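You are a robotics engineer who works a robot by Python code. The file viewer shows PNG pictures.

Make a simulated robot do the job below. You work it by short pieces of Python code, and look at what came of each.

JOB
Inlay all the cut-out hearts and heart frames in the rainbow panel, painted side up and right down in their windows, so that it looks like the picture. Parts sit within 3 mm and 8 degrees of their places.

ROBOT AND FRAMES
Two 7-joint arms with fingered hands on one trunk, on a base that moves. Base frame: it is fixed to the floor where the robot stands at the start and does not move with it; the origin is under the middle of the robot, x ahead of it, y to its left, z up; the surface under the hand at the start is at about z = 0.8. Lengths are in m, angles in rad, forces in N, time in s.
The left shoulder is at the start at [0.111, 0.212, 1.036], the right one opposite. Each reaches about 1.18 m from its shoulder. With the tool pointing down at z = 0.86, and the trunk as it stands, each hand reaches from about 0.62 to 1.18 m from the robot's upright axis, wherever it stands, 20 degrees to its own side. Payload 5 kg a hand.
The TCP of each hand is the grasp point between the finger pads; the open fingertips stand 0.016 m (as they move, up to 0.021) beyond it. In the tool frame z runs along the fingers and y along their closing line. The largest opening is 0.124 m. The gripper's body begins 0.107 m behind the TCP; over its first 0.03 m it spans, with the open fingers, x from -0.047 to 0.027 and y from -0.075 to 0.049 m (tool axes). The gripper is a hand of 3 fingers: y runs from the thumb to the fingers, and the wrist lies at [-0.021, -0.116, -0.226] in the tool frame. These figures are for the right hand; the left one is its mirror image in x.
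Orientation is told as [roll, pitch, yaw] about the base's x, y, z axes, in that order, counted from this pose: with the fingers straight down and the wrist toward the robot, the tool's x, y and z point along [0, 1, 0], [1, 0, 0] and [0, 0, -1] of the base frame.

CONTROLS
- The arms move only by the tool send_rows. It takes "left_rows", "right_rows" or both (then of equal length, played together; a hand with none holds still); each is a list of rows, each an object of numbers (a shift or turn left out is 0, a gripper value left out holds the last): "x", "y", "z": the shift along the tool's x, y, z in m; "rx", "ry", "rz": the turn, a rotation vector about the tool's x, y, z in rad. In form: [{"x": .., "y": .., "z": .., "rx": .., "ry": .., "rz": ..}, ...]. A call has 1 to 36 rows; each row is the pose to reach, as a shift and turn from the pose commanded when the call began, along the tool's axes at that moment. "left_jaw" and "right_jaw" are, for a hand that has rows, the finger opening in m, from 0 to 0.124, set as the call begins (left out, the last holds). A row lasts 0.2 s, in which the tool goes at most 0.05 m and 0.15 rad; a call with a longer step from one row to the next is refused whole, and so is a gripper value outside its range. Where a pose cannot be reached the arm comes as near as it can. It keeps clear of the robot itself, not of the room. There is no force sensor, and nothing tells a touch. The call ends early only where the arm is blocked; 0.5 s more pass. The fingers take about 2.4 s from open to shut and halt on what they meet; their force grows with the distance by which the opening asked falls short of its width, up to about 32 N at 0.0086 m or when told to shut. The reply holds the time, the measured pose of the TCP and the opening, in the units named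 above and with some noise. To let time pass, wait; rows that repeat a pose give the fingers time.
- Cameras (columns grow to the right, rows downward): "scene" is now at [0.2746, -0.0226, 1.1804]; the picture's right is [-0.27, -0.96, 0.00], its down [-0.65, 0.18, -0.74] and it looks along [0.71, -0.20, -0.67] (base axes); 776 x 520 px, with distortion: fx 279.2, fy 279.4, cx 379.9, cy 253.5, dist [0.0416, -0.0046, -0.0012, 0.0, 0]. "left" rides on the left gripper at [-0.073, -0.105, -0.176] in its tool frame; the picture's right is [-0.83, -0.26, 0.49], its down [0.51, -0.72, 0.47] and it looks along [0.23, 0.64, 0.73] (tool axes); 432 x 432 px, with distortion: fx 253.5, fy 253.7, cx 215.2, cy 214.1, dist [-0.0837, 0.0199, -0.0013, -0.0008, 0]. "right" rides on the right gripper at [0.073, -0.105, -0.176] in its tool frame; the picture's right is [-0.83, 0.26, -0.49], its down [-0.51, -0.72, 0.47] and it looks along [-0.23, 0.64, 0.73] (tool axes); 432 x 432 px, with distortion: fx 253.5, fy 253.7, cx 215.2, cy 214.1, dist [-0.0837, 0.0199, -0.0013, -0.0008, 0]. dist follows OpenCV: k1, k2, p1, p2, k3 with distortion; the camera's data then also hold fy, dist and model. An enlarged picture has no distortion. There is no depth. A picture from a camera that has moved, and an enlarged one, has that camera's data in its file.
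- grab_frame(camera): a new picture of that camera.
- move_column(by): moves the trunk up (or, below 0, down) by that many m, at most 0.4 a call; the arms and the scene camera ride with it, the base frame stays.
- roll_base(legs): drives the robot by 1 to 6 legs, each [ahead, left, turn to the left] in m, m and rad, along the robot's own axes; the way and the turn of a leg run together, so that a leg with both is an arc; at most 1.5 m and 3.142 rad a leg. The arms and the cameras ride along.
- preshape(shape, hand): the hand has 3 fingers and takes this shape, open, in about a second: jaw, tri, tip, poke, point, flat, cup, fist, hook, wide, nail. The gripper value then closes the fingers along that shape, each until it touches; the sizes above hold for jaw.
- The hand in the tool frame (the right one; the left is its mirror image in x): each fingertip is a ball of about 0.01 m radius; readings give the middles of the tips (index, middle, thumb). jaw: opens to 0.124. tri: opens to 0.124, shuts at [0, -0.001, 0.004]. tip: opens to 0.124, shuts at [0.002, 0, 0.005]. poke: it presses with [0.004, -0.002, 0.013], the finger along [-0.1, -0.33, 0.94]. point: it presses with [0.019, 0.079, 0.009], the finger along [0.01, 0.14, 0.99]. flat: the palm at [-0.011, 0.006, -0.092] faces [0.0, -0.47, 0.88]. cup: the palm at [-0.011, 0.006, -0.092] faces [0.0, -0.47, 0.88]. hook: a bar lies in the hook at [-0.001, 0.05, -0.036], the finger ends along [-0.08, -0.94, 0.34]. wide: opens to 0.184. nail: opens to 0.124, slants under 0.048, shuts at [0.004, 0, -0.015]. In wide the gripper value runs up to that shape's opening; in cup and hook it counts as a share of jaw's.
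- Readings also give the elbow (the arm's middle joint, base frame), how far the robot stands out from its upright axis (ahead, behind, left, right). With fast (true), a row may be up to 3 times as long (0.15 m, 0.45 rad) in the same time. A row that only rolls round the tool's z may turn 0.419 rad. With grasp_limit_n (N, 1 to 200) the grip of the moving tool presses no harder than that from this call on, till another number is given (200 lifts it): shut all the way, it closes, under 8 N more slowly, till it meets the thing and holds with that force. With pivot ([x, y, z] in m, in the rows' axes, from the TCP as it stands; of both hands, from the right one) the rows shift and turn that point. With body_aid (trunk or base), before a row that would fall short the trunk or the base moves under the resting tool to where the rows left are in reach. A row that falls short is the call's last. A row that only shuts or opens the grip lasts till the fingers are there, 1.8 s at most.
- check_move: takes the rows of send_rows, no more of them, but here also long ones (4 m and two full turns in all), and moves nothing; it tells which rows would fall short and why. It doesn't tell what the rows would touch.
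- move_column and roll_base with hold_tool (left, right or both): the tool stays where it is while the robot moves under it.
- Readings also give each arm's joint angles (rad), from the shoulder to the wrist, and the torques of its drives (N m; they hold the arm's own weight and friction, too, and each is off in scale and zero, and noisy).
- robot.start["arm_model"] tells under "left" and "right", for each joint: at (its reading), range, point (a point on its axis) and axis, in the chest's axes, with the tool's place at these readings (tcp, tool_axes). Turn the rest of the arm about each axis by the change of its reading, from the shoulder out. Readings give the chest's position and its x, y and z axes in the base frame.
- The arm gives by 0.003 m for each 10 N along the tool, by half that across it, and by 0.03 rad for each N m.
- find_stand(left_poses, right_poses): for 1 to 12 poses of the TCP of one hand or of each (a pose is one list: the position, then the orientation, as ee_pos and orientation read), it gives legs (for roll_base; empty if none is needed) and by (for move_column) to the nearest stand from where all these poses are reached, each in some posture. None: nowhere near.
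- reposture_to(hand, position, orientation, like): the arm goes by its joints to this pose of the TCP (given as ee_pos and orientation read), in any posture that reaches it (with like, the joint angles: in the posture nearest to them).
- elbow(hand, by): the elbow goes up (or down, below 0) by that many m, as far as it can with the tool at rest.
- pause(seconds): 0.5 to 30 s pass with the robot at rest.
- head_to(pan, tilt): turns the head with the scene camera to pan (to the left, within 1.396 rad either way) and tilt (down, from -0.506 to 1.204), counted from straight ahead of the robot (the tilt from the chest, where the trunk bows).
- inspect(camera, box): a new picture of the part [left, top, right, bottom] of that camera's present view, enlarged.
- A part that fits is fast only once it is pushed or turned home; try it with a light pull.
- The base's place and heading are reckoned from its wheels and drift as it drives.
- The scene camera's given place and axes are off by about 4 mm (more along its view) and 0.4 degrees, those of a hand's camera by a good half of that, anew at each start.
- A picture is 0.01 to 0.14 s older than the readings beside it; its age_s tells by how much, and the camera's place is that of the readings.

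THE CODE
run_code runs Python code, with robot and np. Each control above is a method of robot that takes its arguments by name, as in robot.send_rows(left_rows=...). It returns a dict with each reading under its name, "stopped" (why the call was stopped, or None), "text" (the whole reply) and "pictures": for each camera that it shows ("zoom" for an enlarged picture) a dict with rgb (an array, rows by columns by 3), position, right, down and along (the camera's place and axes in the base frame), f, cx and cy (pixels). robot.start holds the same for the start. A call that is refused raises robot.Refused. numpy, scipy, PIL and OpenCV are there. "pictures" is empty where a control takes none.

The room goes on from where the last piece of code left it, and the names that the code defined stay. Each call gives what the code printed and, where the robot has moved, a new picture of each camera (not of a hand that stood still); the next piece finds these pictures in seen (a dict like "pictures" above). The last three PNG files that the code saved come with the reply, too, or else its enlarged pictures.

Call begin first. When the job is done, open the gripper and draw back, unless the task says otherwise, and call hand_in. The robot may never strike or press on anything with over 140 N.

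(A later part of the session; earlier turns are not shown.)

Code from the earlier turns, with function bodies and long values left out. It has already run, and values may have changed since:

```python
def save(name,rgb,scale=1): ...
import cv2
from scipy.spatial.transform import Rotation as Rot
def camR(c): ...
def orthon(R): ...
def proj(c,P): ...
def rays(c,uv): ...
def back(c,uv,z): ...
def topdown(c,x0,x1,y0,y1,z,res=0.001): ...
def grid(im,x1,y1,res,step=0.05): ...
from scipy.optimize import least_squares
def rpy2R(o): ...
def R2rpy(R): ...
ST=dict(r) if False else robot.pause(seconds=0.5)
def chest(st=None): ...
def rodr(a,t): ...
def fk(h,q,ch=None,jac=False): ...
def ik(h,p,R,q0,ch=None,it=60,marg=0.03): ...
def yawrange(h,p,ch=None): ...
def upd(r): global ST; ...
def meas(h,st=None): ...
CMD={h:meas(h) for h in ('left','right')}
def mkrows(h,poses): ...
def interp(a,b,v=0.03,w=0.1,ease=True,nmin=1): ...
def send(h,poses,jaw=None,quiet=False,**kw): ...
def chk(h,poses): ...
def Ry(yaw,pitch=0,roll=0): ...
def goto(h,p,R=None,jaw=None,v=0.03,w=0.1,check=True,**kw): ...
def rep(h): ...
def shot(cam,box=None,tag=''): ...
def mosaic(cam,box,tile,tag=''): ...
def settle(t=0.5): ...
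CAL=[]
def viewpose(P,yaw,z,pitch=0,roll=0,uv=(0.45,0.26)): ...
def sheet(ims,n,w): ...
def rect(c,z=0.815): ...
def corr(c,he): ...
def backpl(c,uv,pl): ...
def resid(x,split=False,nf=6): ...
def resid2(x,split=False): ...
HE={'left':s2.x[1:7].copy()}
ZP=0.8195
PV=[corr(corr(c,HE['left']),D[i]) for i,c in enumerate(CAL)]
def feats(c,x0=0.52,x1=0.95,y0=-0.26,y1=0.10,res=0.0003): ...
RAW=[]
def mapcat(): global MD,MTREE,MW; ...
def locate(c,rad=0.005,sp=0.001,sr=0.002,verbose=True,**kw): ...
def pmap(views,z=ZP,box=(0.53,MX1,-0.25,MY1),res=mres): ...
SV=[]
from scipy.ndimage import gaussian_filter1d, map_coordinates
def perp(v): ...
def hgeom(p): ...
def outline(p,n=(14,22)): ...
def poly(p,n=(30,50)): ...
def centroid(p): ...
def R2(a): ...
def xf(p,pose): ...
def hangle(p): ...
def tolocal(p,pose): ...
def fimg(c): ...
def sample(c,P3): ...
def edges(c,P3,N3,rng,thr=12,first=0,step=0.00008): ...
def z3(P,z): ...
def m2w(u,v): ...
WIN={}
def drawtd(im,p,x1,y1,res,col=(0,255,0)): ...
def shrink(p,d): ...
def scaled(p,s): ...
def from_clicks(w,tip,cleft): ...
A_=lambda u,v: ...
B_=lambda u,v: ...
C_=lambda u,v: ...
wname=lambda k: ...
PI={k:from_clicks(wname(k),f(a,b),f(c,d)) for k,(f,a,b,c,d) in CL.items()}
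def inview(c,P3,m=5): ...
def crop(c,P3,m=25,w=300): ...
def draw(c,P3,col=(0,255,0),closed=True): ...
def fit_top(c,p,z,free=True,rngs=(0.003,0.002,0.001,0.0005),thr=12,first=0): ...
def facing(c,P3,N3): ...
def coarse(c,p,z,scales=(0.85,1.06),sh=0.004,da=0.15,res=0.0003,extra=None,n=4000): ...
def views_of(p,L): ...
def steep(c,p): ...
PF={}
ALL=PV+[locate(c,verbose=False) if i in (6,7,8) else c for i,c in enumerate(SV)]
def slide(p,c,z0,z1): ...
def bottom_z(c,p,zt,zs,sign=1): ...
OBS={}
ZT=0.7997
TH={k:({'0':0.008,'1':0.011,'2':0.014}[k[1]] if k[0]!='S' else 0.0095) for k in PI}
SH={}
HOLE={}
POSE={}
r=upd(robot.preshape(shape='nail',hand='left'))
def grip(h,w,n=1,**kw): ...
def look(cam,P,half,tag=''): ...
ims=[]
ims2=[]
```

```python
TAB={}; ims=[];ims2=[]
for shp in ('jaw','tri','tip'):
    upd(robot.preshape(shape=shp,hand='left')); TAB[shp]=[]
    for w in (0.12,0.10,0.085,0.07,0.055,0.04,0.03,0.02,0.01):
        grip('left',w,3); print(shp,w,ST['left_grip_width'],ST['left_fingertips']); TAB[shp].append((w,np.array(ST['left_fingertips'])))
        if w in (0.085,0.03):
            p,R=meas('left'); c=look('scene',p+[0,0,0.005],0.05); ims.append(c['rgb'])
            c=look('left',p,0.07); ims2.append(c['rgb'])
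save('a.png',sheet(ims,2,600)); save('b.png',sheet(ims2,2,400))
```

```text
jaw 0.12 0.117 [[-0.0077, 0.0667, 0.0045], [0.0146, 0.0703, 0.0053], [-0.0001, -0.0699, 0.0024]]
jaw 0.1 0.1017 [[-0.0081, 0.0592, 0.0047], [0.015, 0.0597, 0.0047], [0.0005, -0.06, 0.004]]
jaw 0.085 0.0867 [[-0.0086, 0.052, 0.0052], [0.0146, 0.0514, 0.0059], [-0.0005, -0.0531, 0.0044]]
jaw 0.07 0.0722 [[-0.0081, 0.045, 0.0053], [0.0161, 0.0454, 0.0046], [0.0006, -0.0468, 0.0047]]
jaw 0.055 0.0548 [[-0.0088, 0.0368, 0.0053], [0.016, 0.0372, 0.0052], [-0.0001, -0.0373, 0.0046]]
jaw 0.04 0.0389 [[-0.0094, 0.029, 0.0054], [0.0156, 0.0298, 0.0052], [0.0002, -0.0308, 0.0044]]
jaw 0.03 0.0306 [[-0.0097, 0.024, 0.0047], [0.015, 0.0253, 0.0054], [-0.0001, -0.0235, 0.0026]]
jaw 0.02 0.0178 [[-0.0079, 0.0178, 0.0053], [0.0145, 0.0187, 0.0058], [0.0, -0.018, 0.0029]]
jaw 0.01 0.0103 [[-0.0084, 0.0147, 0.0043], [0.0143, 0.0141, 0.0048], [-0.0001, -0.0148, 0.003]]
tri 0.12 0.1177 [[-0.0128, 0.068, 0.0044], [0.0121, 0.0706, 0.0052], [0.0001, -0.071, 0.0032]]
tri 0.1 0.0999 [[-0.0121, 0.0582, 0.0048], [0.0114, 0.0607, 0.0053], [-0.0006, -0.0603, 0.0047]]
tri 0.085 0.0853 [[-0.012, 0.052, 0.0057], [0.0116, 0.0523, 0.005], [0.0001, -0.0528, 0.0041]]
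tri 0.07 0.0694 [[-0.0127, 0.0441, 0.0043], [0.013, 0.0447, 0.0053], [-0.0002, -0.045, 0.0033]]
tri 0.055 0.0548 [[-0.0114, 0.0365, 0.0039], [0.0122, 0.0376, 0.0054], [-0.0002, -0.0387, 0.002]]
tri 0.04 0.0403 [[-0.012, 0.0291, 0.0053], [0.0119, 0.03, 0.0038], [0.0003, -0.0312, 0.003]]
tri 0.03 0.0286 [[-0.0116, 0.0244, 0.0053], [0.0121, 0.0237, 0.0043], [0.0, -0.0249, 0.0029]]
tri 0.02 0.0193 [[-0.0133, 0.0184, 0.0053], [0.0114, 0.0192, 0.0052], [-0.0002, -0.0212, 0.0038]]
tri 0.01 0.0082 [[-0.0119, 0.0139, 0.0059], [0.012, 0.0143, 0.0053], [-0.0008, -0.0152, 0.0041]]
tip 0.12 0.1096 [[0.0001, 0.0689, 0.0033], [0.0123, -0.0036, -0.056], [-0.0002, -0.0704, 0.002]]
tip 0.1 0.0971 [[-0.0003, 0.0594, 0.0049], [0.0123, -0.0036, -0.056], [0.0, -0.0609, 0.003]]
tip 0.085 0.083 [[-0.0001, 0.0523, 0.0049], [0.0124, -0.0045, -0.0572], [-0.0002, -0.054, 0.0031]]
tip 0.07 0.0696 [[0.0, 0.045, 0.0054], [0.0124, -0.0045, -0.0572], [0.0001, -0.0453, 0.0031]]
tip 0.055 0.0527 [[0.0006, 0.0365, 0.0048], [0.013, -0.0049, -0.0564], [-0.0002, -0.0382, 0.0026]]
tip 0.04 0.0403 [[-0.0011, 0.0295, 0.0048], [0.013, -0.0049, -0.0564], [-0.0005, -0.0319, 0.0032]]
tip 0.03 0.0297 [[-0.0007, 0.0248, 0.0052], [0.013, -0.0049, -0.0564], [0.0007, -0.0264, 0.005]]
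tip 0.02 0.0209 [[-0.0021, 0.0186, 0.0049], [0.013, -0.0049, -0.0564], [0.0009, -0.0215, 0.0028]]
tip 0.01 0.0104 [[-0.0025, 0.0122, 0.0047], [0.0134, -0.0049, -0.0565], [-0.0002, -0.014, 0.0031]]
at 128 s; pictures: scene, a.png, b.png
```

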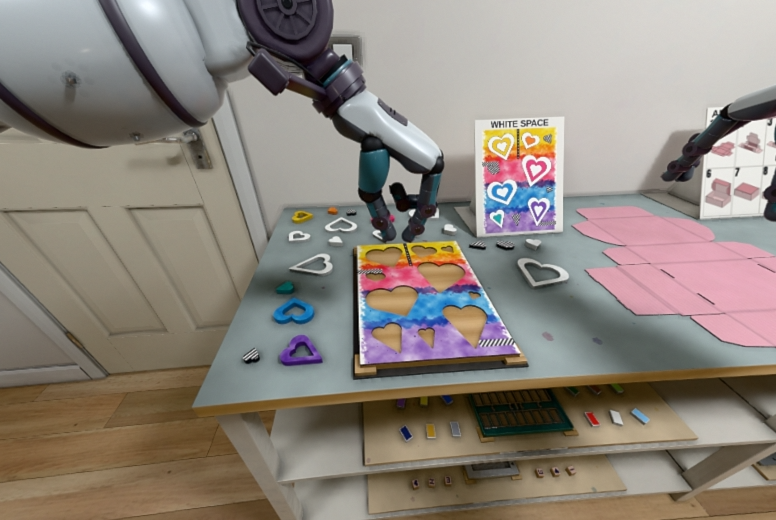

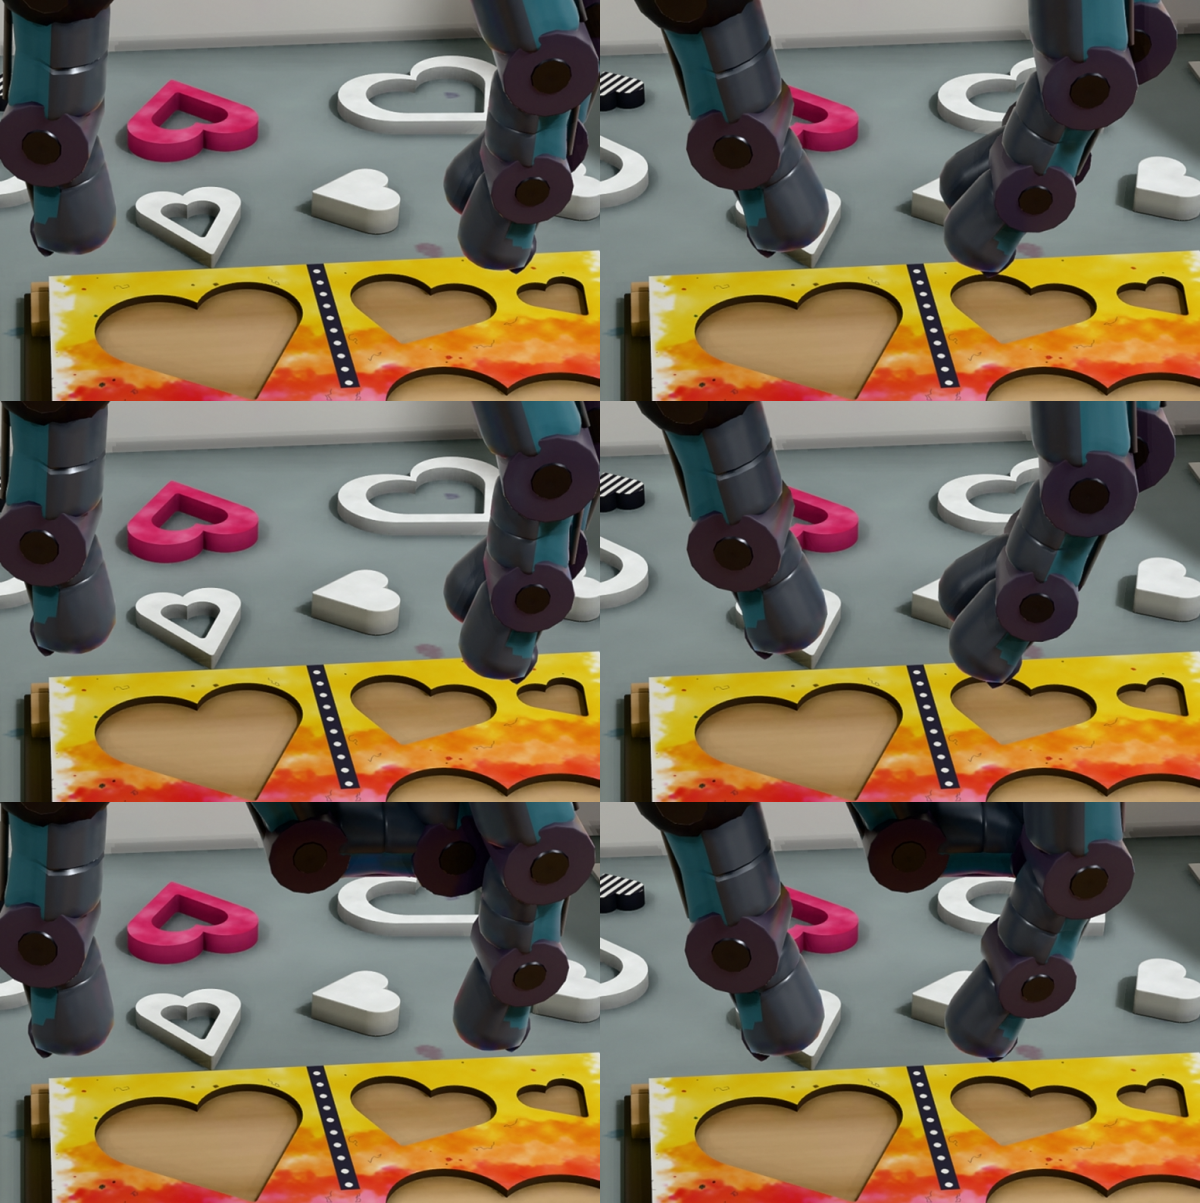

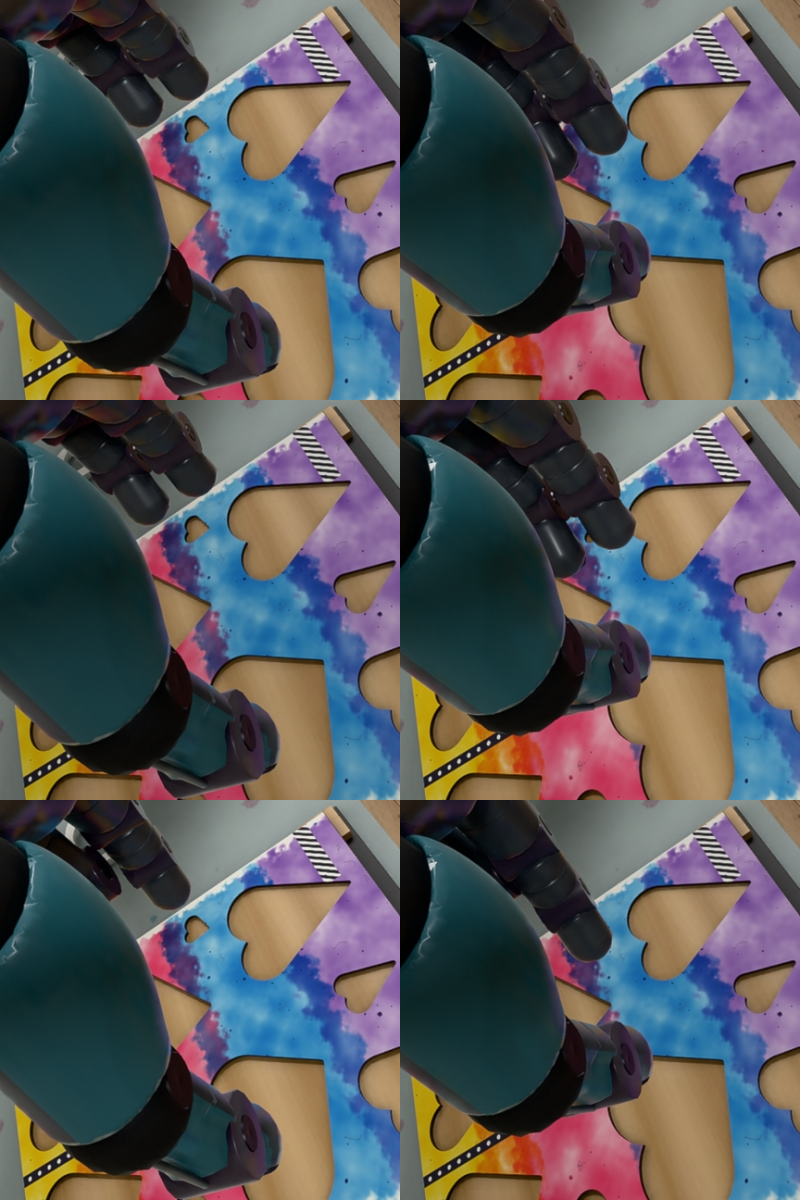

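```python
upd(robot.preshape(shape='jaw',hand='left'))
goto('left',[0.70,-0.05,0.87],Ry(0),jaw=0.09); settle(); rep('left')
p0,Rc=CMD['left']
def camtrue():
    c=dict(robot.inspect(camera='left',box=[250,180,400,330])['pictures']['zoom']); c=corr(c,HE['left']); o=locate(c,verbose=False)
    P=back(c,[[216,216]],ZP); P2=back(o,[[216,216]],ZP); return P2[0],P[0]
a0,b0=camtrue(); m0=meas('left')[0]
for d in ([0.0003,0,0],[0.0006,0,0],[0.001,0,0],[0.002,0,0],[0.0015,0,0],[0.001,0,0],[0,0,0],[0,0.0005,0],[0,0.001,0],[0,0.002,0],[0,0.001,0],[0,0,0],[0,0,-0.001],[0,0,-0.002]):
    send('left',[(p0+d,Rc)]); m=meas('left')[0]; a,b=camtrue()
    print(np.array(d)*1000,'meas',((m-m0)*1000).round(1),'cam true',((a-a0)*1000).round(2)[:2],'cam rep',((b-b0)*1000).round(2)[:2],ST['left_orientation'],ST['time_s'])
```

```text
left p [ 0.7021 -0.0507  0.8703] rpy [-0.1 -0.2 -0.1] err mm [ 2.1 -0.7  0.3] deg [-0.06 -0.17 -0.06] w 0.0904 q [2.585, 0.48, -1.819, 2.059, 1.141, -1.367, 1.656] chest [0.0943, -0.0006, 1.0524]
[0.3 0.  0. ] meas [ 0.2 -0.1 -0.2] cam true [ 0.14 -0.04] cam rep [ 0.16 -0.05] [-0.001, -0.001, -0.001] 134.4
[0.6 0.  0. ] meas [ 0.1  0.  -0.1] cam true [0.06 0.01] cam rep [0.11 0.02] [-0.001, -0.001, -0.001] 134.7
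[1. 0. 0.] meas [ 0.3  0.1 -0.7] cam true [1.27 0.11] cam rep [1.95 0.48] [-0.001, -0.001, -0.001] 135.1
[2. 0. 0.] meas [ 2.  -0.4  0.2] cam true [2.29 0.06] cam rep [4.1  0.04] [-0.001, -0.001, -0.001] 135.7
[1.5 0.  0. ] meas [-0.4  0.2 -0.1] cam true [ 1.06 -0.08] cam rep [2.92 0.26] [-0.001, -0.001, -0.003] 136.2
[1. 0. 0.] meas [-0.3  0.3  0. ] cam true [ 1.2  -0.04] cam rep [3.01 0.26] [-0.001, -0.001, -0.001] 136.5
[0 0 0] meas [-1.2  1.   0.9] cam true [-0.36 -0.01] cam rep [ 0.68 -0.12] [-0.001, -0.003, -0.001] 137.1
[0.  0.5 0. ] meas [-1.2  0.9 -0.7] cam true [-0.31  0.96] cam rep [1.32 1.37] [-0.001, -0.001, -0.001] 137.6
[0. 1. 0.] meas [-1.2  0.8 -0.7] cam true [-0.36  0.95] cam rep [1.28 1.37] [-0.001, -0.001, -0.001] 137.9
[0. 2. 0.] meas [-1.1  2.  -0.4] cam true [-0.31  1.94] cam rep [1.06 2.02] [-0.001, -0.001, -0.001] 138.4
[0. 1. 0.] meas [-1.9  0.9 -1.1] cam true [-0.38  1.01] cam rep [1.21 1.78] [-0.001, -0.001, -0.001] 138.9
[0 0 0] meas [-0.9 -0.6 -1.1] cam true [-0.34  0.05] cam rep [0.53 1.38] [-0.001, -0.001, -0.001] 139.4
[ 0.  0. -1.] meas [-1.2 -0.3 -1.8] cam true [-0.66  0.08] cam rep [1.64 1.23] [-0.001, -0.001, -0.001] 139.9
[ 0.  0. -2.] meas [-0.5  0.2 -3.2] cam true [-1.06  0.1 ] cam rep [-0.81  0.63] [-0.001, -0.001, -0.001] 140.5
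at 141 s; pictures: scene, left, 340_zoom.png, 342_zoom.png, 344_zoom.png
```

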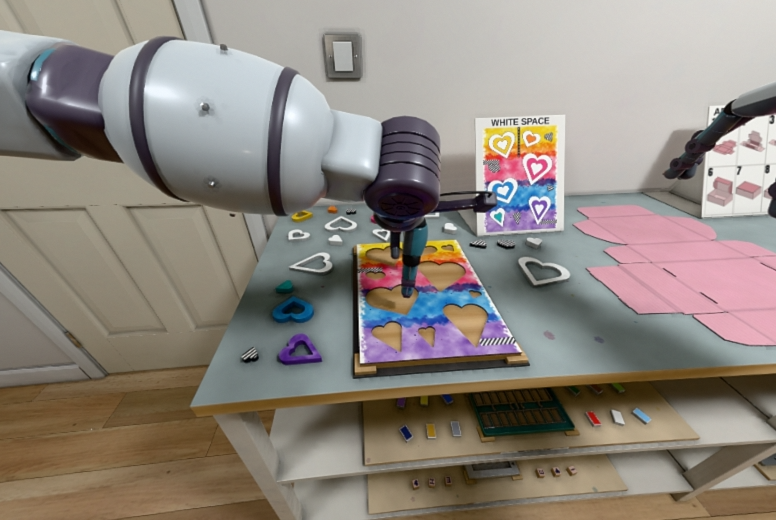

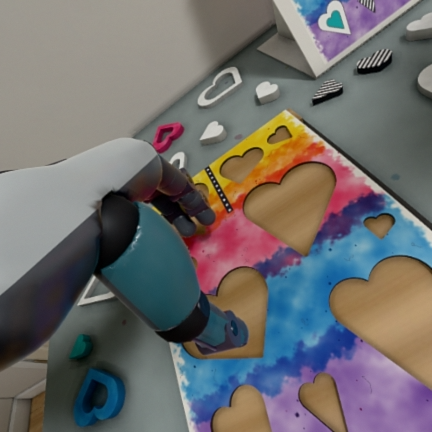

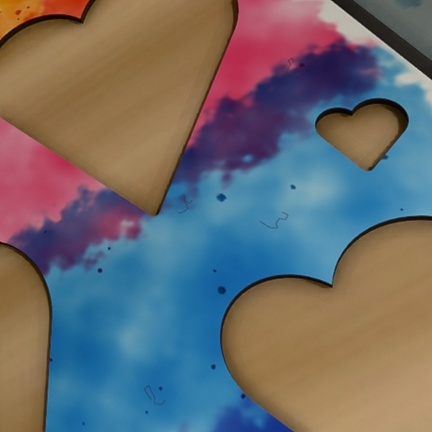

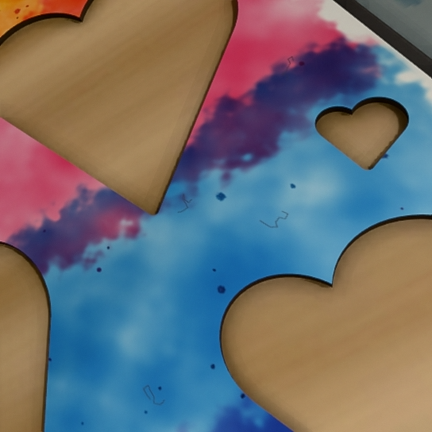

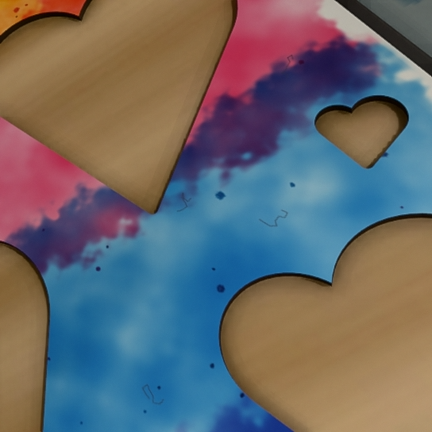

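```python
xs=[];Rs=[]
for c in CAL+RAW:
    p,R=meas('left',c['st']); xs.append(R.T@(c['position']-p)); Rs.append(R.T@orthon(camR(c)))
print(np.mean(xs,0),np.std(xs,0))
CN_p=np.mean(xs,0); CN_R=orthon(np.mean(Rs,0))
CT={'left':(CN_p+CN_R@HE['left'][:3],CN_R@Rot.from_rotvec(HE['left'][3:6]).as_matrix())}
def tcp_of(c,h='left'):
    R=orthon(camR(c))@CT[h][1].T; return c['position']-R@CT[h][0],R
def truepose(box=[235,170,432,367]):
    c=corr(dict(robot.inspect(camera='left',box=box)['pictures']['zoom']),HE['left']); o=locate(c,verbose=False,sp=0.002,sr=0.004)
    return tcp_of(o)
def sweep(L):
    for d,yw in L:
        send('left',[(p0+np.array(d)/1000,Ry(yw))]*2); p,R=truepose()
        print(d,yw,'true',((p-p0)*1000).round(2),np.degrees(R2rpy(R)).round(2),'meas',((meas('left')[0]-p0)*1000).round(1),ST['left_joint angles'])
sweep([((round(x,2),0,0),0) for x in np.arange(0,2.3,0.25)])
sweep([((0,round(x,2),0),0) for x in np.arange(0,2.3,0.25)])
sweep([((0,0,0),round(x,2)) for x in np.arange(0,1.3,0.15)])
save('a.png',np.zeros((8,8,3)))
```

```text
[-0.07277844 -0.10497276 -0.17514122] [0.00082603 0.00088252 0.00088492]
(np.float64(0.0), 0, 0) 0 true [ 1.04 -0.77 -0.31] [-0.12  0.05 -0.12] meas [ 0.1 -1.4 -0.2] [2.581, 0.482, -1.815, 2.061, 1.141, -1.37, 1.656]
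(np.float64(0.25), 0, 0) 0 true [ 1.12 -0.68 -0.3 ] [-0.15  0.05 -0.13] meas [ 0.2 -1.4 -0.3] [2.581, 0.482, -1.815, 2.061, 1.14, -1.37, 1.656]
(np.float64(0.5), 0, 0) 0 true [ 1.08 -0.68 -0.33] [-0.14  0.05 -0.12] meas [ 0.2 -1.3 -0.3] [2.581, 0.482, -1.815, 2.061, 1.14, -1.37, 1.656]
(np.float64(0.75), 0, 0) 0 true [ 2.19 -0.61 -0.26] [-0.12  0.04 -0.11] meas [ 2.  -1.5  0.4] [2.58, 0.482, -1.815, 2.058, 1.141, -1.368, 1.655]
(np.float64(1.0), 0, 0) 0 true [ 2.09 -0.72 -0.29] [-0.11  0.06 -0.12] meas [ 1.9 -1.6  0.4] [2.58, 0.482, -1.815, 2.058, 1.14, -1.368, 1.655]
(np.float64(1.25), 0, 0) 0 true [ 2.08 -0.71 -0.33] [-0.14  0.06 -0.14] meas [ 1.8 -1.6  0.4] [2.58, 0.482, -1.815, 2.058, 1.14, -1.368, 1.655]
(np.float64(1.5), 0, 0) 0 true [ 2.1  -0.72 -0.3 ] [-0.11  0.05 -0.13] meas [ 1.9 -1.6  0.4] [2.58, 0.482, -1.815, 2.058, 1.14, -1.368, 1.655]
(np.float64(1.75), 0, 0) 0 true [ 2.09 -0.69 -0.33] [-0.14  0.05 -0.13] meas [ 1.8 -1.6  0.4] [2.58, 0.482, -1.815, 2.058, 1.14, -1.368, 1.655]
(np.float64(2.0), 0, 0) 0 true [ 2.61 -0.69  0.07] [-0.15  0.06 -0.14] meas [ 2.4 -1.6  0.8] [2.58, 0.482, -1.813, 2.058, 1.141, -1.368, 1.653]
(np.float64(2.25), 0, 0) 0 true [ 2.59 -0.65  0.09] [-0.11  0.06 -0.13] meas [ 2.4 -1.5  0.8] [2.58, 0.482, -1.813, 2.058, 1.141, -1.368, 1.653]
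(0, np.float64(0.0), 0) 0 true [ 0.97 -0.64 -0.02] [-0.13  0.03 -0.14] meas [ 0.2 -0.4  0.1] [2.58, 0.482, -1.813, 2.061, 1.14, -1.372, 1.655]
(0, np.float64(0.25), 0) 0 true [ 1.08 -0.62 -0.02] [-0.13  0.06 -0.12] meas [ 0.3 -0.4  0.1] [2.58, 0.482, -1.813, 2.061, 1.14, -1.372, 1.655]
(0, np.float64(0.5), 0) 0 true [ 1.07  0.38 -0.04] [-0.13  0.03 -0.12] meas [ 2.1  2.1 -1. ] [2.58, 0.483, -1.813, 2.063, 1.14, -1.37, 1.655]
(0, np.float64(0.75), 0) 0 true [ 1.07  0.38 -0.05] [-0.12  0.06 -0.13] meas [ 2.   2.1 -1. ] [2.58, 0.483, -1.813, 2.063, 1.14, -1.37, 1.655]
(0, np.float64(1.0), 0) 0 true [ 1.1   0.38 -0.06] [-0.12  0.05 -0.12] meas [ 2.1  2.1 -1. ] [2.58, 0.483, -1.813, 2.061, 1.14, -1.37, 1.655]
(0, np.float64(1.25), 0) 0 true [ 1.11  1.29 -0.01] [-0.13  0.06 -0.12] meas [0.3 1.2 0.1] [2.58, 0.487, -1.813, 2.063, 1.14, -1.37, 1.653]
(0, np.float64(1.5), 0) 0 true [ 1.06  1.4  -0.12] [-0.15  0.03 -0.14] meas [0.3 1.2 0.1] [2.58, 0.487, -1.813, 2.063, 1.14, -1.37, 1.653]
(0, np.float64(1.75), 0) 0 true [ 1.08  1.39 -0.06] [-0.14  0.04 -0.13] meas [0.4 1.2 0.1] [2.58, 0.487, -1.813, 2.063, 1.14, -1.37, 1.653]
(0, np.float64(2.0), 0) 0 true [ 1.09  1.39 -0.07] [-0.14  0.04 -0.13] meas [0.4 1.2 0.1] [2.58, 0.487, -1.813, 2.063, 1.14, -1.37, 1.653]
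(0, np.float64(2.25), 0) 0 true [1.03 2.44 0.03] [-0.13  0.03 -0.12] meas [ 1.1  1.7 -0.5] [2.58, 0.489, -1.813, 2.065, 1.14, -1.37, 1.653]
(0, 0, 0) 0.0 true [ 1.16 -0.12 -0.12] [-0.11  0.06 -0.11] meas [ 1.7 -1.  -0.2] [2.58, 0.483, -1.812, 2.061, 1.14, -1.372, 1.655]
(0, 0, 0) 0.15 true [ 1.06 -0.12 -0.06] [-0.12  0.05 -0.13] meas [ 1.6 -1.  -0.1] [2.58, 0.483, -1.812, 2.061, 1.14, -1.372, 1.655]
(0, 0, 0) 0.3 true [ 1.09 -0.03 -0.05] [-0.13  0.05  0.4 ] meas [ 1.7 -0.9 -0.1] [2.578, 0.482, -1.812, 2.061, 1.14, -1.379, 1.662]
(0, 0, 0) 0.45 true [ 1.09 -0.07 -0.1 ] [-0.13  0.05  0.38] meas [ 1.6 -0.9 -0.2] [2.578, 0.482, -1.812, 2.061, 1.14, -1.379, 1.662]
(0, 0, 0) 0.6 true [ 1.05 -0.1  -0.08] [-0.13  0.05  0.37] meas [ 1.6 -1.  -0.1] [2.578, 0.482, -1.812, 2.061, 1.14, -1.379, 1.662]
(0, 0, 0) 0.75 true [ 1.11 -0.07 -0.09] [-0.16  0.04  0.9 ] meas [ 1.7 -0.9 -0.1] [2.578, 0.48, -1.812, 2.059, 1.141, -1.384, 1.67]
(0, 0, 0) 0.9 true [ 1.08 -0.08 -0.08] [-0.12  0.05  0.88] meas [ 1.6 -0.9 -0.1] [2.578, 0.478, -1.812, 2.059, 1.141, -1.384, 1.67]
(0, 0, 0) 1.05 true [ 1.05 -0.08 -0.14] [-0.15  0.04  0.86] meas [ 1.6 -1.  -0.1] [2.578, 0.478, -1.812, 2.059, 1.141, -1.384, 1.67]
(0, 0, 0) 1.2 true [ 1.05 -0.1   0.01] [-0.14  0.06  1.37] meas [ 1.6 -0.9 -0.1] [2.578, 0.476, -1.812, 2.059, 1.141, -1.389, 1.679]
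at 156 s; pictures: scene, a.png
```

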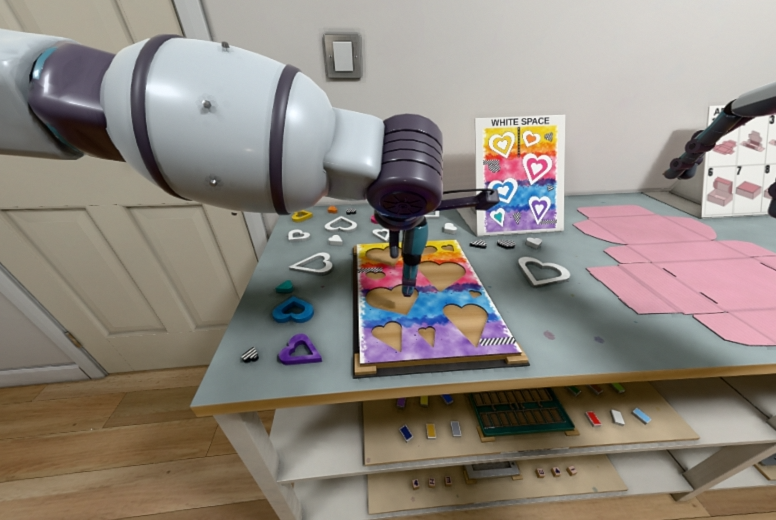

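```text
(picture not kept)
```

```python
def loc0(p): return tolocal(p,np.r_[centroid(p),hangle(p)])
for k in ('S1','S2','S3','S4'): SH[k]=loc0(shrink(WIN[k],0.00045))
SH['Y2']=loc0(shrink(HOLE['Y1'],0.00045))
POSE['S3']=np.r_[centroid(PI['S3']),hangle(PI['S3'])]
def seat(part,hole):
    H,Nn=outline(hole)
    def f(x):
        Q,_=outline(xf(part,x[:3])); return (((H-Q)*Nn).sum(1)-x[3])*1000
    s=least_squares(f,np.r_[centroid(hole),hangle(hole),0.0005],x_scale=0.001); return s.x[:3],s.x[3]*1000,s.fun.std()
PARENT={k:(None if k[0]=='S' or k[1]=='0' else k[0]+str(int(k[1])-1)) for k in SH}
def comp(a,b): return np.r_[a[:2]+R2(a[2])@b[:2],a[2]+b[2]]
REL={};GOAL={}
for k in sorted(SH):
    x,g,sd=seat(SH[k],WIN[wname(k)] if PARENT[k] is None else HOLE[PARENT[k]]); REL[k]=x
    GOAL[k]=x if PARENT[k] is None else comp(GOAL[PARENT[k]],x)
    print(k,'gap %.2f sd %.2f'%(g,sd),'at',POSE[k][:2].round(3),round(np.degrees(POSE[k][2])),'goal',GOAL[k][:2].round(3),round(np.degrees(GOAL[k][2])))
wrap=lambda a:(a+180)%360-180
def grasps(k):
    c1,r1,c2,r2,t,rt,n1,n2,cl=hgeom(SH[k]); out=[]
    for nm,n,c,r,ce,re in (('L',n1,c2,r2,c1,r1),('R',n2,c1,r1,c2,r2)):
        a=t+rt*n; b=ce+re*n; u=(b-a)/np.linalg.norm(b-a); s=(c-a)@u; foot=a+s*u; far=c-r*n
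        w=np.linalg.norm(foot-far); off=(np.zeros(2)-foot)@u
        for who,d in (('thumb',-n),('fing',n)):
            out.append(dict(name=nm+who,yaw=np.degrees(np.arctan2(d[1],d[0])),mid=(foot+far)/2,w=w,s=s,L=np.linalg.norm(b-a),off=off,r=r,n=n,who=who))
    return out
for k in sorted(SH):
    print(k,' | '.join('%s w%.0f s%.0f/%.0f off%.0f pick%.0f put%.0f'%(g['name'],g['w']*1e3,g['s']*1e3,g['L']*1e3,g['off']*1e3,wrap(g['yaw']+np.degrees(POSE[k][2])),wrap(g['yaw']+np.degrees(GOAL[k][2]))) for g in grasps(k)))
```

```text
B0 gap 0.46 sd 0.03 at [ 1.068 -0.148] 32 goal [ 0.674 -0.029] 14
B1 gap 0.58 sd 0.04 at [0.654 0.159] -178 goal [ 0.673 -0.028] 14
B2 gap 0.48 sd 0.02 at [ 0.96  -0.199] -72 goal [ 0.672 -0.029] 14
O0 gap 0.56 sd 0.03 at [0.929 0.216] -26 goal [ 0.838 -0.109] -11
O1 gap 0.43 sd 0.05 at [1.086 0.144] -53 goal [ 0.837 -0.109] -10
P0 gap 0.46 sd 0.03 at [ 0.771 -0.361] -35 goal [ 0.75  -0.135] -9
P1 gap 0.48 sd 0.05 at [ 1.035 -0.011] -164 goal [ 0.748 -0.135] -9
P2 gap 0.48 sd 0.02 at [ 0.948 -0.095] -82 goal [ 0.746 -0.135] -9
S1 gap 0.45 sd 0.00 at [1.076 0.084] -161 goal [ 0.845 -0.169] 27
S2 gap 0.45 sd 0.00 at [ 0.881 -0.326] -15 goal [0.742 0.006] -9
S3 gap 0.46 sd 0.00 at [0.559 0.199] -53 goal [ 0.684 -0.187] -24
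S4 gap 0.45 sd 0.00 at [ 0.883 -0.258] -81 goal [ 0.587 -0.082] 15
T0 gap 0.53 sd 0.03 at [ 0.936 -0.012] 6 goal [ 0.588 -0.018] 19
T1 gap 0.46 sd 0.05 at [0.722 0.192] -70 goal [ 0.586 -0.019] 20
V0 gap 0.43 sd 0.04 at [0.802 0.146] -79 goal [ 0.62  -0.156] -5
V1 gap 0.52 sd 0.00 at [0.567 0.126] 63 goal [ 0.618 -0.155] -5
V2 gap 0.52 sd 0.01 at [0.901 0.111] 50 goal [ 0.616 -0.155] -6
Y0 gap 0.44 sd 0.03 at [0.99  0.107] -177 goal [ 0.819 -0.016] 19
Y1 gap 0.49 sd 0.04 at [1.046 0.234] -265 goal [ 0.817 -0.017] 19
Y2 gap 0.45 sd 0.00 at [ 0.883 -0.395] -4 goal [ 0.816 -0.017] 18
B0 Lthumb w82 s17/58 off18 pick-0 put-18 | Lfing w82 s17/58 off18 pick180 put162 | Rthumb w92 s19/51 off10 pick80 put62 | Rfing w92 s19/51 off10 pick-100 put-118
B1 Lthumb w57 s12/40 off12 pick150 put-18 | Lfing w57 s12/40 off12 pick-30 put162 | Rthumb w64 s13/36 off7 pick-130 put62 | Rfing w64 s13/36 off7 pick50 put-118
B2 Lthumb w33 s7/23 off7 pick-104 put-18 | Lfing w33 s7/23 off7 pick76 put162 | Rthumb w37 s7/20 off4 pick-24 put61 | Rfing w37 s7/20 off4 pick156 put-119
O0 Lthumb w55 s11/30 off8 pick-75 put-59 | Lfing w55 s11/30 off8 pick105 put121 | Rthumb w50 s14/38 off7 pick8 put24 | Rfing w50 s14/38 off7 pick-172 put-156
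O1 Lthumb w30 s6/16 off4 pick-102 put-59 | Lfing w30 s6/16 off4 pick78 put121 | Rthumb w27 s8/21 off4 pick-19 put24 | Rfing w27 s8/21 off4 pick161 put-156
P0 Lthumb w94 s47/74 off2 pick-90 put-64 | Lfing w94 s47/74 off2 pick90 put116 | Rthumb w91 s44/74 off7 pick15 put40 | Rfing w91 s44/74 off7 pick-165 put-140
P1 Lthumb w65 s33/52 off2 pick141 put-64 | Lfing w65 s33/52 off2 pick-39 put116 | Rthumb w64 s31/52 off5 pick-114 put40 | Rfing w64 s31/52 off5 pick66 put-140
P2 Lthumb w37 s19/30 off1 pick-138 put-65 | Lfing w37 s19/30 off1 pick42 put115 | Rthumb w36 s18/30 off3 pick-33 put40 | Rfing w36 s18/30 off3 pick147 put-140
S1 Lthumb w27 s11/21 off3 pick152 put-20 | Lfing w27 s11/21 off3 pick-28 put160 | Rthumb w29 s13/21 off1 pick-105 put83 | Rfing w29 s13/21 off1 pick75 put-97
S2 Lthumb w31 s0/18 off7 pick-41 put-35 | Lfing w31 s0/18 off7 pick139 put145 | Rthumb w31 s-3/14 off9 pick10 put16 | Rfing w31 s-3/14 off9 pick-170 put-164
S3 Lthumb w21 s9/15 off0 pick-109 put-79 | Lfing w21 s9/15 off0 pick71 put101 | Rthumb w20 s8/15 off2 pick-6 put23 | Rfing w20 s8/15 off2 pick174 put-157
S4 Lthumb w28 s28/32 off-5 pick-152 put-56 | Lfing w28 s28/32 off-5 pick28 put124 | Rthumb w28 s28/34 off-4 pick-19 put77 | Rfing w28 s28/34 off-4 pick161 put-103
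T0 Lthumb w48 s37/51 off-2 pick-49 put-36 | Lfing w48 s37/51 off-2 pick131 put144 | Rthumb w50 s37/47 off-3 pick72 put85 | Rfing w50 s37/47 off-3 pick-108 put-95
T1 Lthumb w26 s20/27 off-1 pick-126 put-36 | Lfing w26 s20/27 off-1 pick54 put144 | Rthumb w27 s20/26 off-2 pick-4 put85 | Rfing w27 s20/26 off-2 pick176 put-95
V0 Lthumb w73 s58/77 off-5 pick-137 put-63 | Lfing w73 s58/77 off-5 pick43 put117 | Rthumb w75 s58/73 off-4 pick-15 put59 | Rfing w75 s58/73 off-4 pick165 put-121
V1 Lthumb w51 s41/54 off-3 pick5 put-63 | Lfing w51 s41/54 off-3 pick-175 put117 | Rthumb w52 s40/51 off-3 pick127 put59 | Rfing w52 s40/51 off-3 pick-53 put-121
V2 Lthumb w29 s23/31 off-2 pick-7 put-63 | Lfing w29 s23/31 off-2 pick173 put117 | Rthumb w30 s23/29 off-2 pick115 put59 | Rfing w30 s23/29 off-2 pick-65 put-121
Y0 Lthumb w78 s28/57 off10 pick138 put-27 | Lfing w78 s28/57 off10 pick-42 put153 | Rthumb w80 s31/58 off5 pick-127 put68 | Rfing w80 s31/58 off5 pick53 put-112
Y1 Lthumb w55 s20/40 off7 pick49 put-27 | Lfing w55 s20/40 off7 pick-131 put153 | Rthumb w56 s22/40 off4 pick144 put68 | Rfing w56 s22/40 off4 pick-36 put-112
Y2 Lthumb w31 s11/22 off4 pick-49 put-27 | Lfing w31 s11/22 off4 pick131 put153 | Rthumb w32 s12/23 off2 pick46 put68 | Rfing w32 s12/23 off2 pick-134 put-112
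at 156 s; pictures: none, as the robot has not moved
```

```python
def colok(k,v):
    R_,G,B=v[...,0],v[...,1],v[...,2]; mx=v.max(-1)+1e-6; mn=v.min(-1)
    if k[0]=='S' or k[1] in '02': return (mn/mx>0.82)&(mx>75)&(R_>=G-4)
    return {'Y':(R_>60)&(G>0.65*R_)&(G<R_)&(B<0.4*R_),'O':(R_>60)&(G>0.3*R_)&(G<0.68*R_)&(B<0.35*R_),'P':(R_>60)&(G<0.5*R_)&(B>G)&(B<0.75*R_),
      'B':(B>60)&(R_<0.45*B)&(G>0.45*B)&(G<0.85*B),'V':(B>50)&(G<0.6*B)&(R_>0.45*B)&(R_<0.9*B),'T':(G>55)&(R_<0.35*G)&(B>0.75*G)&(B<1.1*G)}[k[0]]
def T_of(pose,z): return np.r_[pose[:2],z],Rot.from_euler('z',pose[2]).as_matrix()
def pose_of(T): return np.r_[T[0][:2],np.arctan2(T[1][1,0]-T[1][0,1],T[1][0,0]+T[1][1,1])]
def app(T,P): return P@T[1].T+T[0]
def tmul(A,B): return A[0]+A[1]@B[0],A[1]@B[1]
def tinv(A): return -A[1].T@A[0],A[1].T
def model(k):
    P,Nn=outline(SH[k],(24,36))
    if k in HOLE:
        P2,N2=outline(HOLE[k],(18,28)); P=np.r_[P,P2]; Nn=np.r_[Nn,-N2]
    return P,Nn
def topedges(k,c,P3,N3,rng,step=0.00008,thr=10):
    s=np.arange(-rng-0.001,rng+0.0007,step)
    v,ok=sample(c,P3[:,None,:]+s[None,:,None]*N3[:,None,:])
    vs=gaussian_filter1d(v,1.5,axis=1); dv=gaussian_filter1d(v,2,axis=1,order=1)*(0.0005/step); g=np.linalg.norm(dv,axis=2)
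    pk=np.zeros_like(g,bool); pk[:,1:-1]=(g[:,1:-1]>=g[:,2:])&(g[:,1:-1]>g[:,:-2]); pk&=(np.abs(s)<=rng)[None]&(g>thr)
    co=colok(k,vs); pk&=np.roll(co,7,axis=1)&np.roll(co,11,axis=1)
    white=k[0]=='S' or k[1] in '02'
    if white: pk&=(np.roll(vs.min(2),-5,axis=1)<0.9*np.roll(vs.min(2),7,axis=1))
    pk&=g>0.25*(g*pk).max(1,keepdims=True)
    sc=np.where(pk,-s[None]+1,-9); kk=sc.argmax(1).clip(1,len(s)-2); i=np.arange(len(kk)); good=pk[i,kk]&ok.all(1)
    a,b,d=g[i,kk-1],g[i,kk],g[i,kk+1]; off=s[kk]+step*np.clip(0.5*(a-d)/(a-2*b+d-1e-9),-1,1)
    return off,good
def fit6(k,views,T0,sig=(0.003,0.003,0.0001,1e-4,1e-4,0.05),rngs=(0.003,0.002,0.001,0.0006,0.0004),Tstart=None,verbose=True,mask=None):
    P,Nn=model(k); h=TH[k]-0.00015; PL=z3(P,h); NL=z3(Nn,0); TL=z3(np.c_[-Nn[:,1],Nn[:,0]],0); sig=np.array(sig); piv=np.array([0,0,h])
    def mk(x):
        R=Rot.from_rotvec(x[3:]).as_matrix()@T0[1]; return T0[0]+T0[1]@piv+x[:3]-R@piv,R
    x=np.zeros(6)
    if Tstart is not None: x=np.r_[Tstart[0]+Tstart[1]@piv-T0[0]-T0[1]@piv,Rot.from_matrix(Tstart[1]@T0[1].T).as_rotvec()]
    for rng in rngs:
        T=mk(x); ob=[]
        for c in views:
            P3=app(T,PL); N3=NL@T[1].T; off,good=topedges(k,c,P3,N3,rng)
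            if mask is not None: good&=mask(c,P3)
            E=P3+N3*off[:,None]; d=E-c['position']; n=np.cross(TL@T[1].T,d); n/=np.linalg.norm(n,axis=1,keepdims=True)
            ob.append((c,good,n,E,c.get('w',1.0)))
        def f(x,pr=True):
            Q=app(mk(x),PL); r=np.concatenate([((Q-E)*n).sum(1)[good]*w for c,good,n,E,w in ob])
            sc=max(0.0001,rng*0.2); r=np.sign(r)*np.sqrt(np.log1p((r/sc)**2))*sc/0.00025
            return np.r_[r,x/sig] if pr else r
        s=least_squares(f,x,x_scale=0.001); x=s.x
    T=mk(x); Q=app(T,PL); info=[]
    for c,good,n,E,w in ob:
        r=((Q-E)*n).sum(1); info.append((good&(np.abs(r)<0.00018),E,good))
    sd=np.sqrt(np.diag(np.linalg.pinv(s.jac.T@s.jac)))
    if verbose: print('fit',k,'inl',[(int(i[0].sum()),int(i[2].sum())) for i in info],'d mm',(x[:3]*1000).round(2),'deg',np.degrees(x[3:]).round(2),'sd',(sd[:3]*1000).round(2),np.degrees(sd[3:]).round(2))
    return T,info
def overlay(k,c,T,info=None,w=500,goal=None,m=30):
    Q=app(T,z3(poly(SH[k]),TH[k]-0.00015)); d=crop(c,np.r_[Q,app(T,z3(poly(SH[k]),0))],m=m,w=w)
    if info is None:
        draw(d,Q,(0,255,0))
        if k in HOLE: draw(d,app(T,z3(poly(HOLE[k]),TH[k]-0.00015)),(0,255,0))
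    else:
        P,_=model(k); uv0=proj(d,app(T,z3(P,TH[k]-0.00015))); uv=proj(d,info[1])
        for a,b,i,g in zip(uv0,uv,info[0],info[2]):
            cv2.circle(d['rgb'],tuple((a*16).round().astype(int).tolist()),20,(0,255,0) if i else (255,0,0),-1,cv2.LINE_AA,4)
    return d['rgb']
def camfrom(c,h,T):
    d=dict(c); d['position']=T[0]+T[1]@CT[h][0]; d['right'],d['down'],d['along']=(T[1]@CT[h][1]).T; return d
OFF={'left':np.array([0.001,-0.0004,-0.0002]),'right':np.zeros(3)}   # true - commanded
def est(h): return CMD[h][0]+OFF[h],CMD[h][1]
def hshot(h,P,half):
    return camfrom(look(h,P,half),h,est(h))
def gpose(k,g,pose,gap,pitch=0,dz=0):
    mid=pose[:2]+R2(pose[2])@g['mid']; yaw=wrap(g['yaw']+np.degrees(pose[2]))
    R=Rot.from_euler('z',np.radians(yaw)).as_matrix()@Ry(0,pitch)
    return np.r_[mid,ZT+0.010+gap+dz]-R@np.array([0,-0.0003,0.0046]),R
def G(k,nm): return [g for g in grasps(k) if g['name']==nm][0]
k='V0'; g=G(k,'Rthumb'); h='left'
goto(h,CMD[h][0]+[0,0,0.04]); upd(robot.preshape(shape='tri',hand=h))
p,R=gpose(k,g,POSE[k],0.0015)
goto(h,p+[0,0,0.08],R,jaw=g['w']+0.016); goto(h,p+[0,0,0.025]-OFF[h],R); settle(); rep(h); print(ST['left_fingertips'])
c=hshot(h,np.r_[POSE[k][:2],ZT],0.065)
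T,info=fit6(k,[c],T_of(POSE[k],ZT)); 
T2,info2=fit6(k,[c],T,sig=(0.003,0.003,0.003,0.02,0.02,0.05),rngs=(0.0006,0.0004))
save('a.png',overlay(k,c,T,info[0],w=700))
```

```text
left p [0.8086 0.139  0.8406] rpy [  0.1  -0.1 -14.6] err mm [ 0.8 -0.9 -0.4] deg [ 0.08 -0.14  0.04] w 0.0921 q [2.51, 0.843, -1.854, 1.904, 1.19, -1.007, 0.956] chest [0.0932, -0.0004, 1.0517]
[[-0.0125, 0.0556, 0.0052], [0.0139, 0.0553, 0.0043], [-0.0003, -0.0559, 0.0038]]
fit V0 inl [(4, 4)] d mm [1.57 1.48 0.  ] deg [ 0.  -0.  -0.3] sd [2.06 2.19 0.1 ] [0.01 0.01 2.07]
fit V0 inl [(3, 5)] d mm [-0.18 -0.09 -0.14] deg [ 0.01  0.02 -0.21] sd [2.34 2.46 2.47] [1.13 1.13 1.75]
at 161 s; pictures: scene, left, a.png
```

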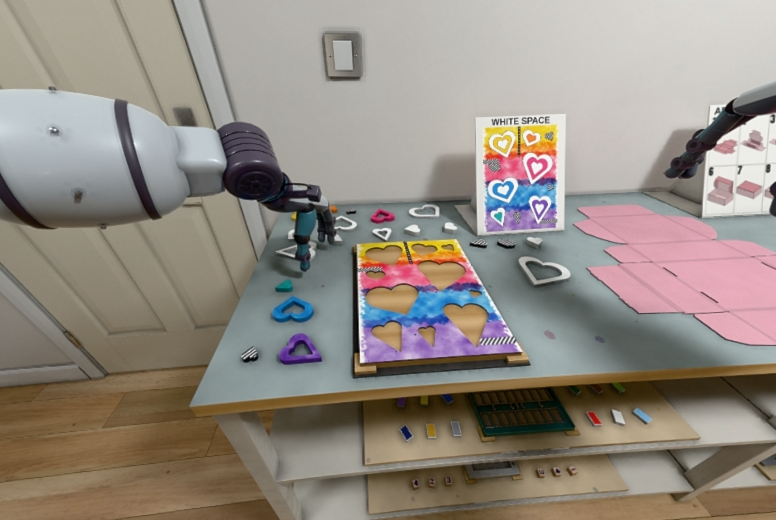

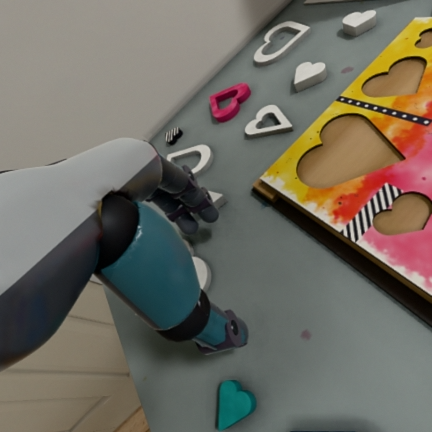

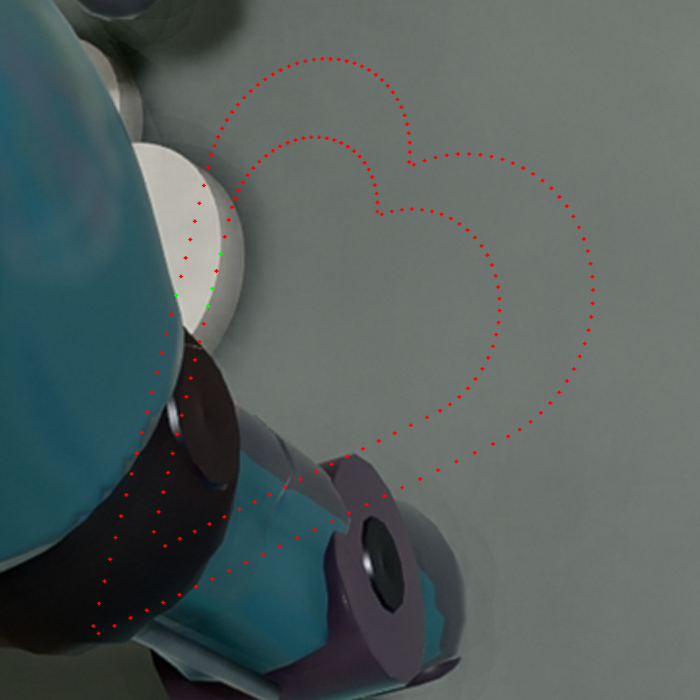

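```python
c2=look('scene',[0.82,0.16,0.82],0.1)
draw(c2,app(T_of(POSE['V0'],ZT),z3(poly(SH['V0']),0.008)))
draw(c2,app(T_of(POSE['T1'],ZT),z3(poly(SH['T1']),0.011)))
save('a.png',c2['rgb'],1.3)
c3=look('left',np.r_[POSE[k][:2],ZT],0.065); print(c3['position'],c['position'],c3['along'],c['along'])
```

```text
[0.6874879  0.0947779  1.01418211] [0.68746675 0.09519452 1.01432235] [ 0.67755498  0.05940773 -0.73306887] [ 0.67792081  0.06033415 -0.73265487]
at 161 s; pictures: a.png
```

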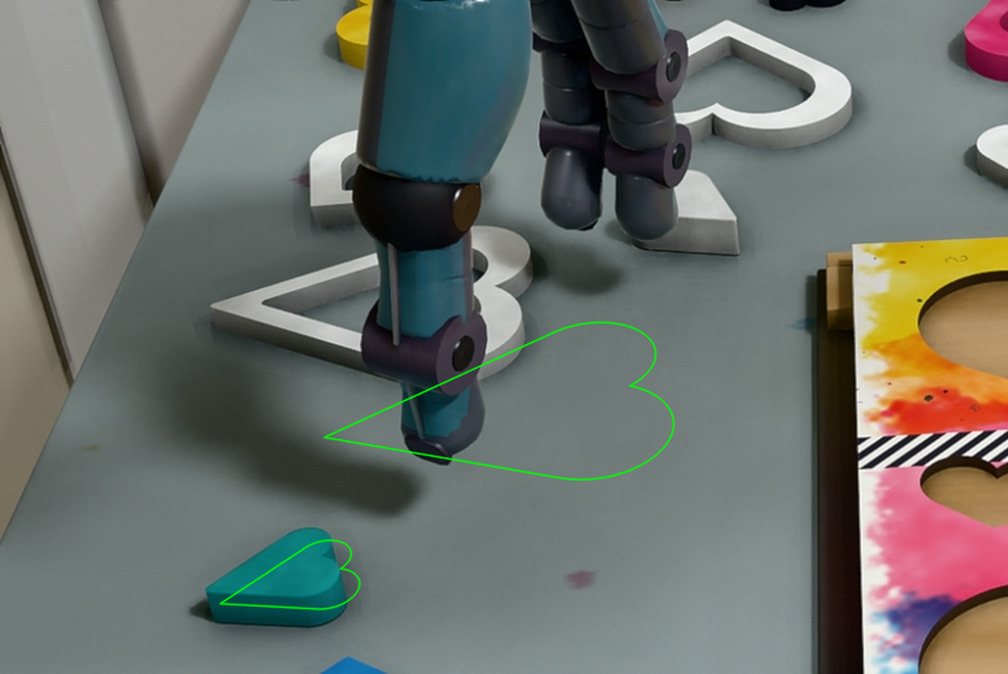

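```python
goto(h,CMD[h][0]+[0,0,0.06],v=0.015)
p,R=viewpose(np.array([0.88,0.17,0.81]),10,0.95); goto(h,p,R); settle()
c=camfrom(mosaic('left',[200,100,432,432],120),'left',est('left'))
im=topdown(c,0.68,1.12,0.0,0.32,0.808,0.0004)
for kk in POSE: drawtd(im,xf(SH[kk],POSE[kk]),1.12,0.32,0.0004)
save('a.png',grid(im,1.12,0.32,0.0004))
```

```text
at 165 s; pictures: scene, left, a.png
```

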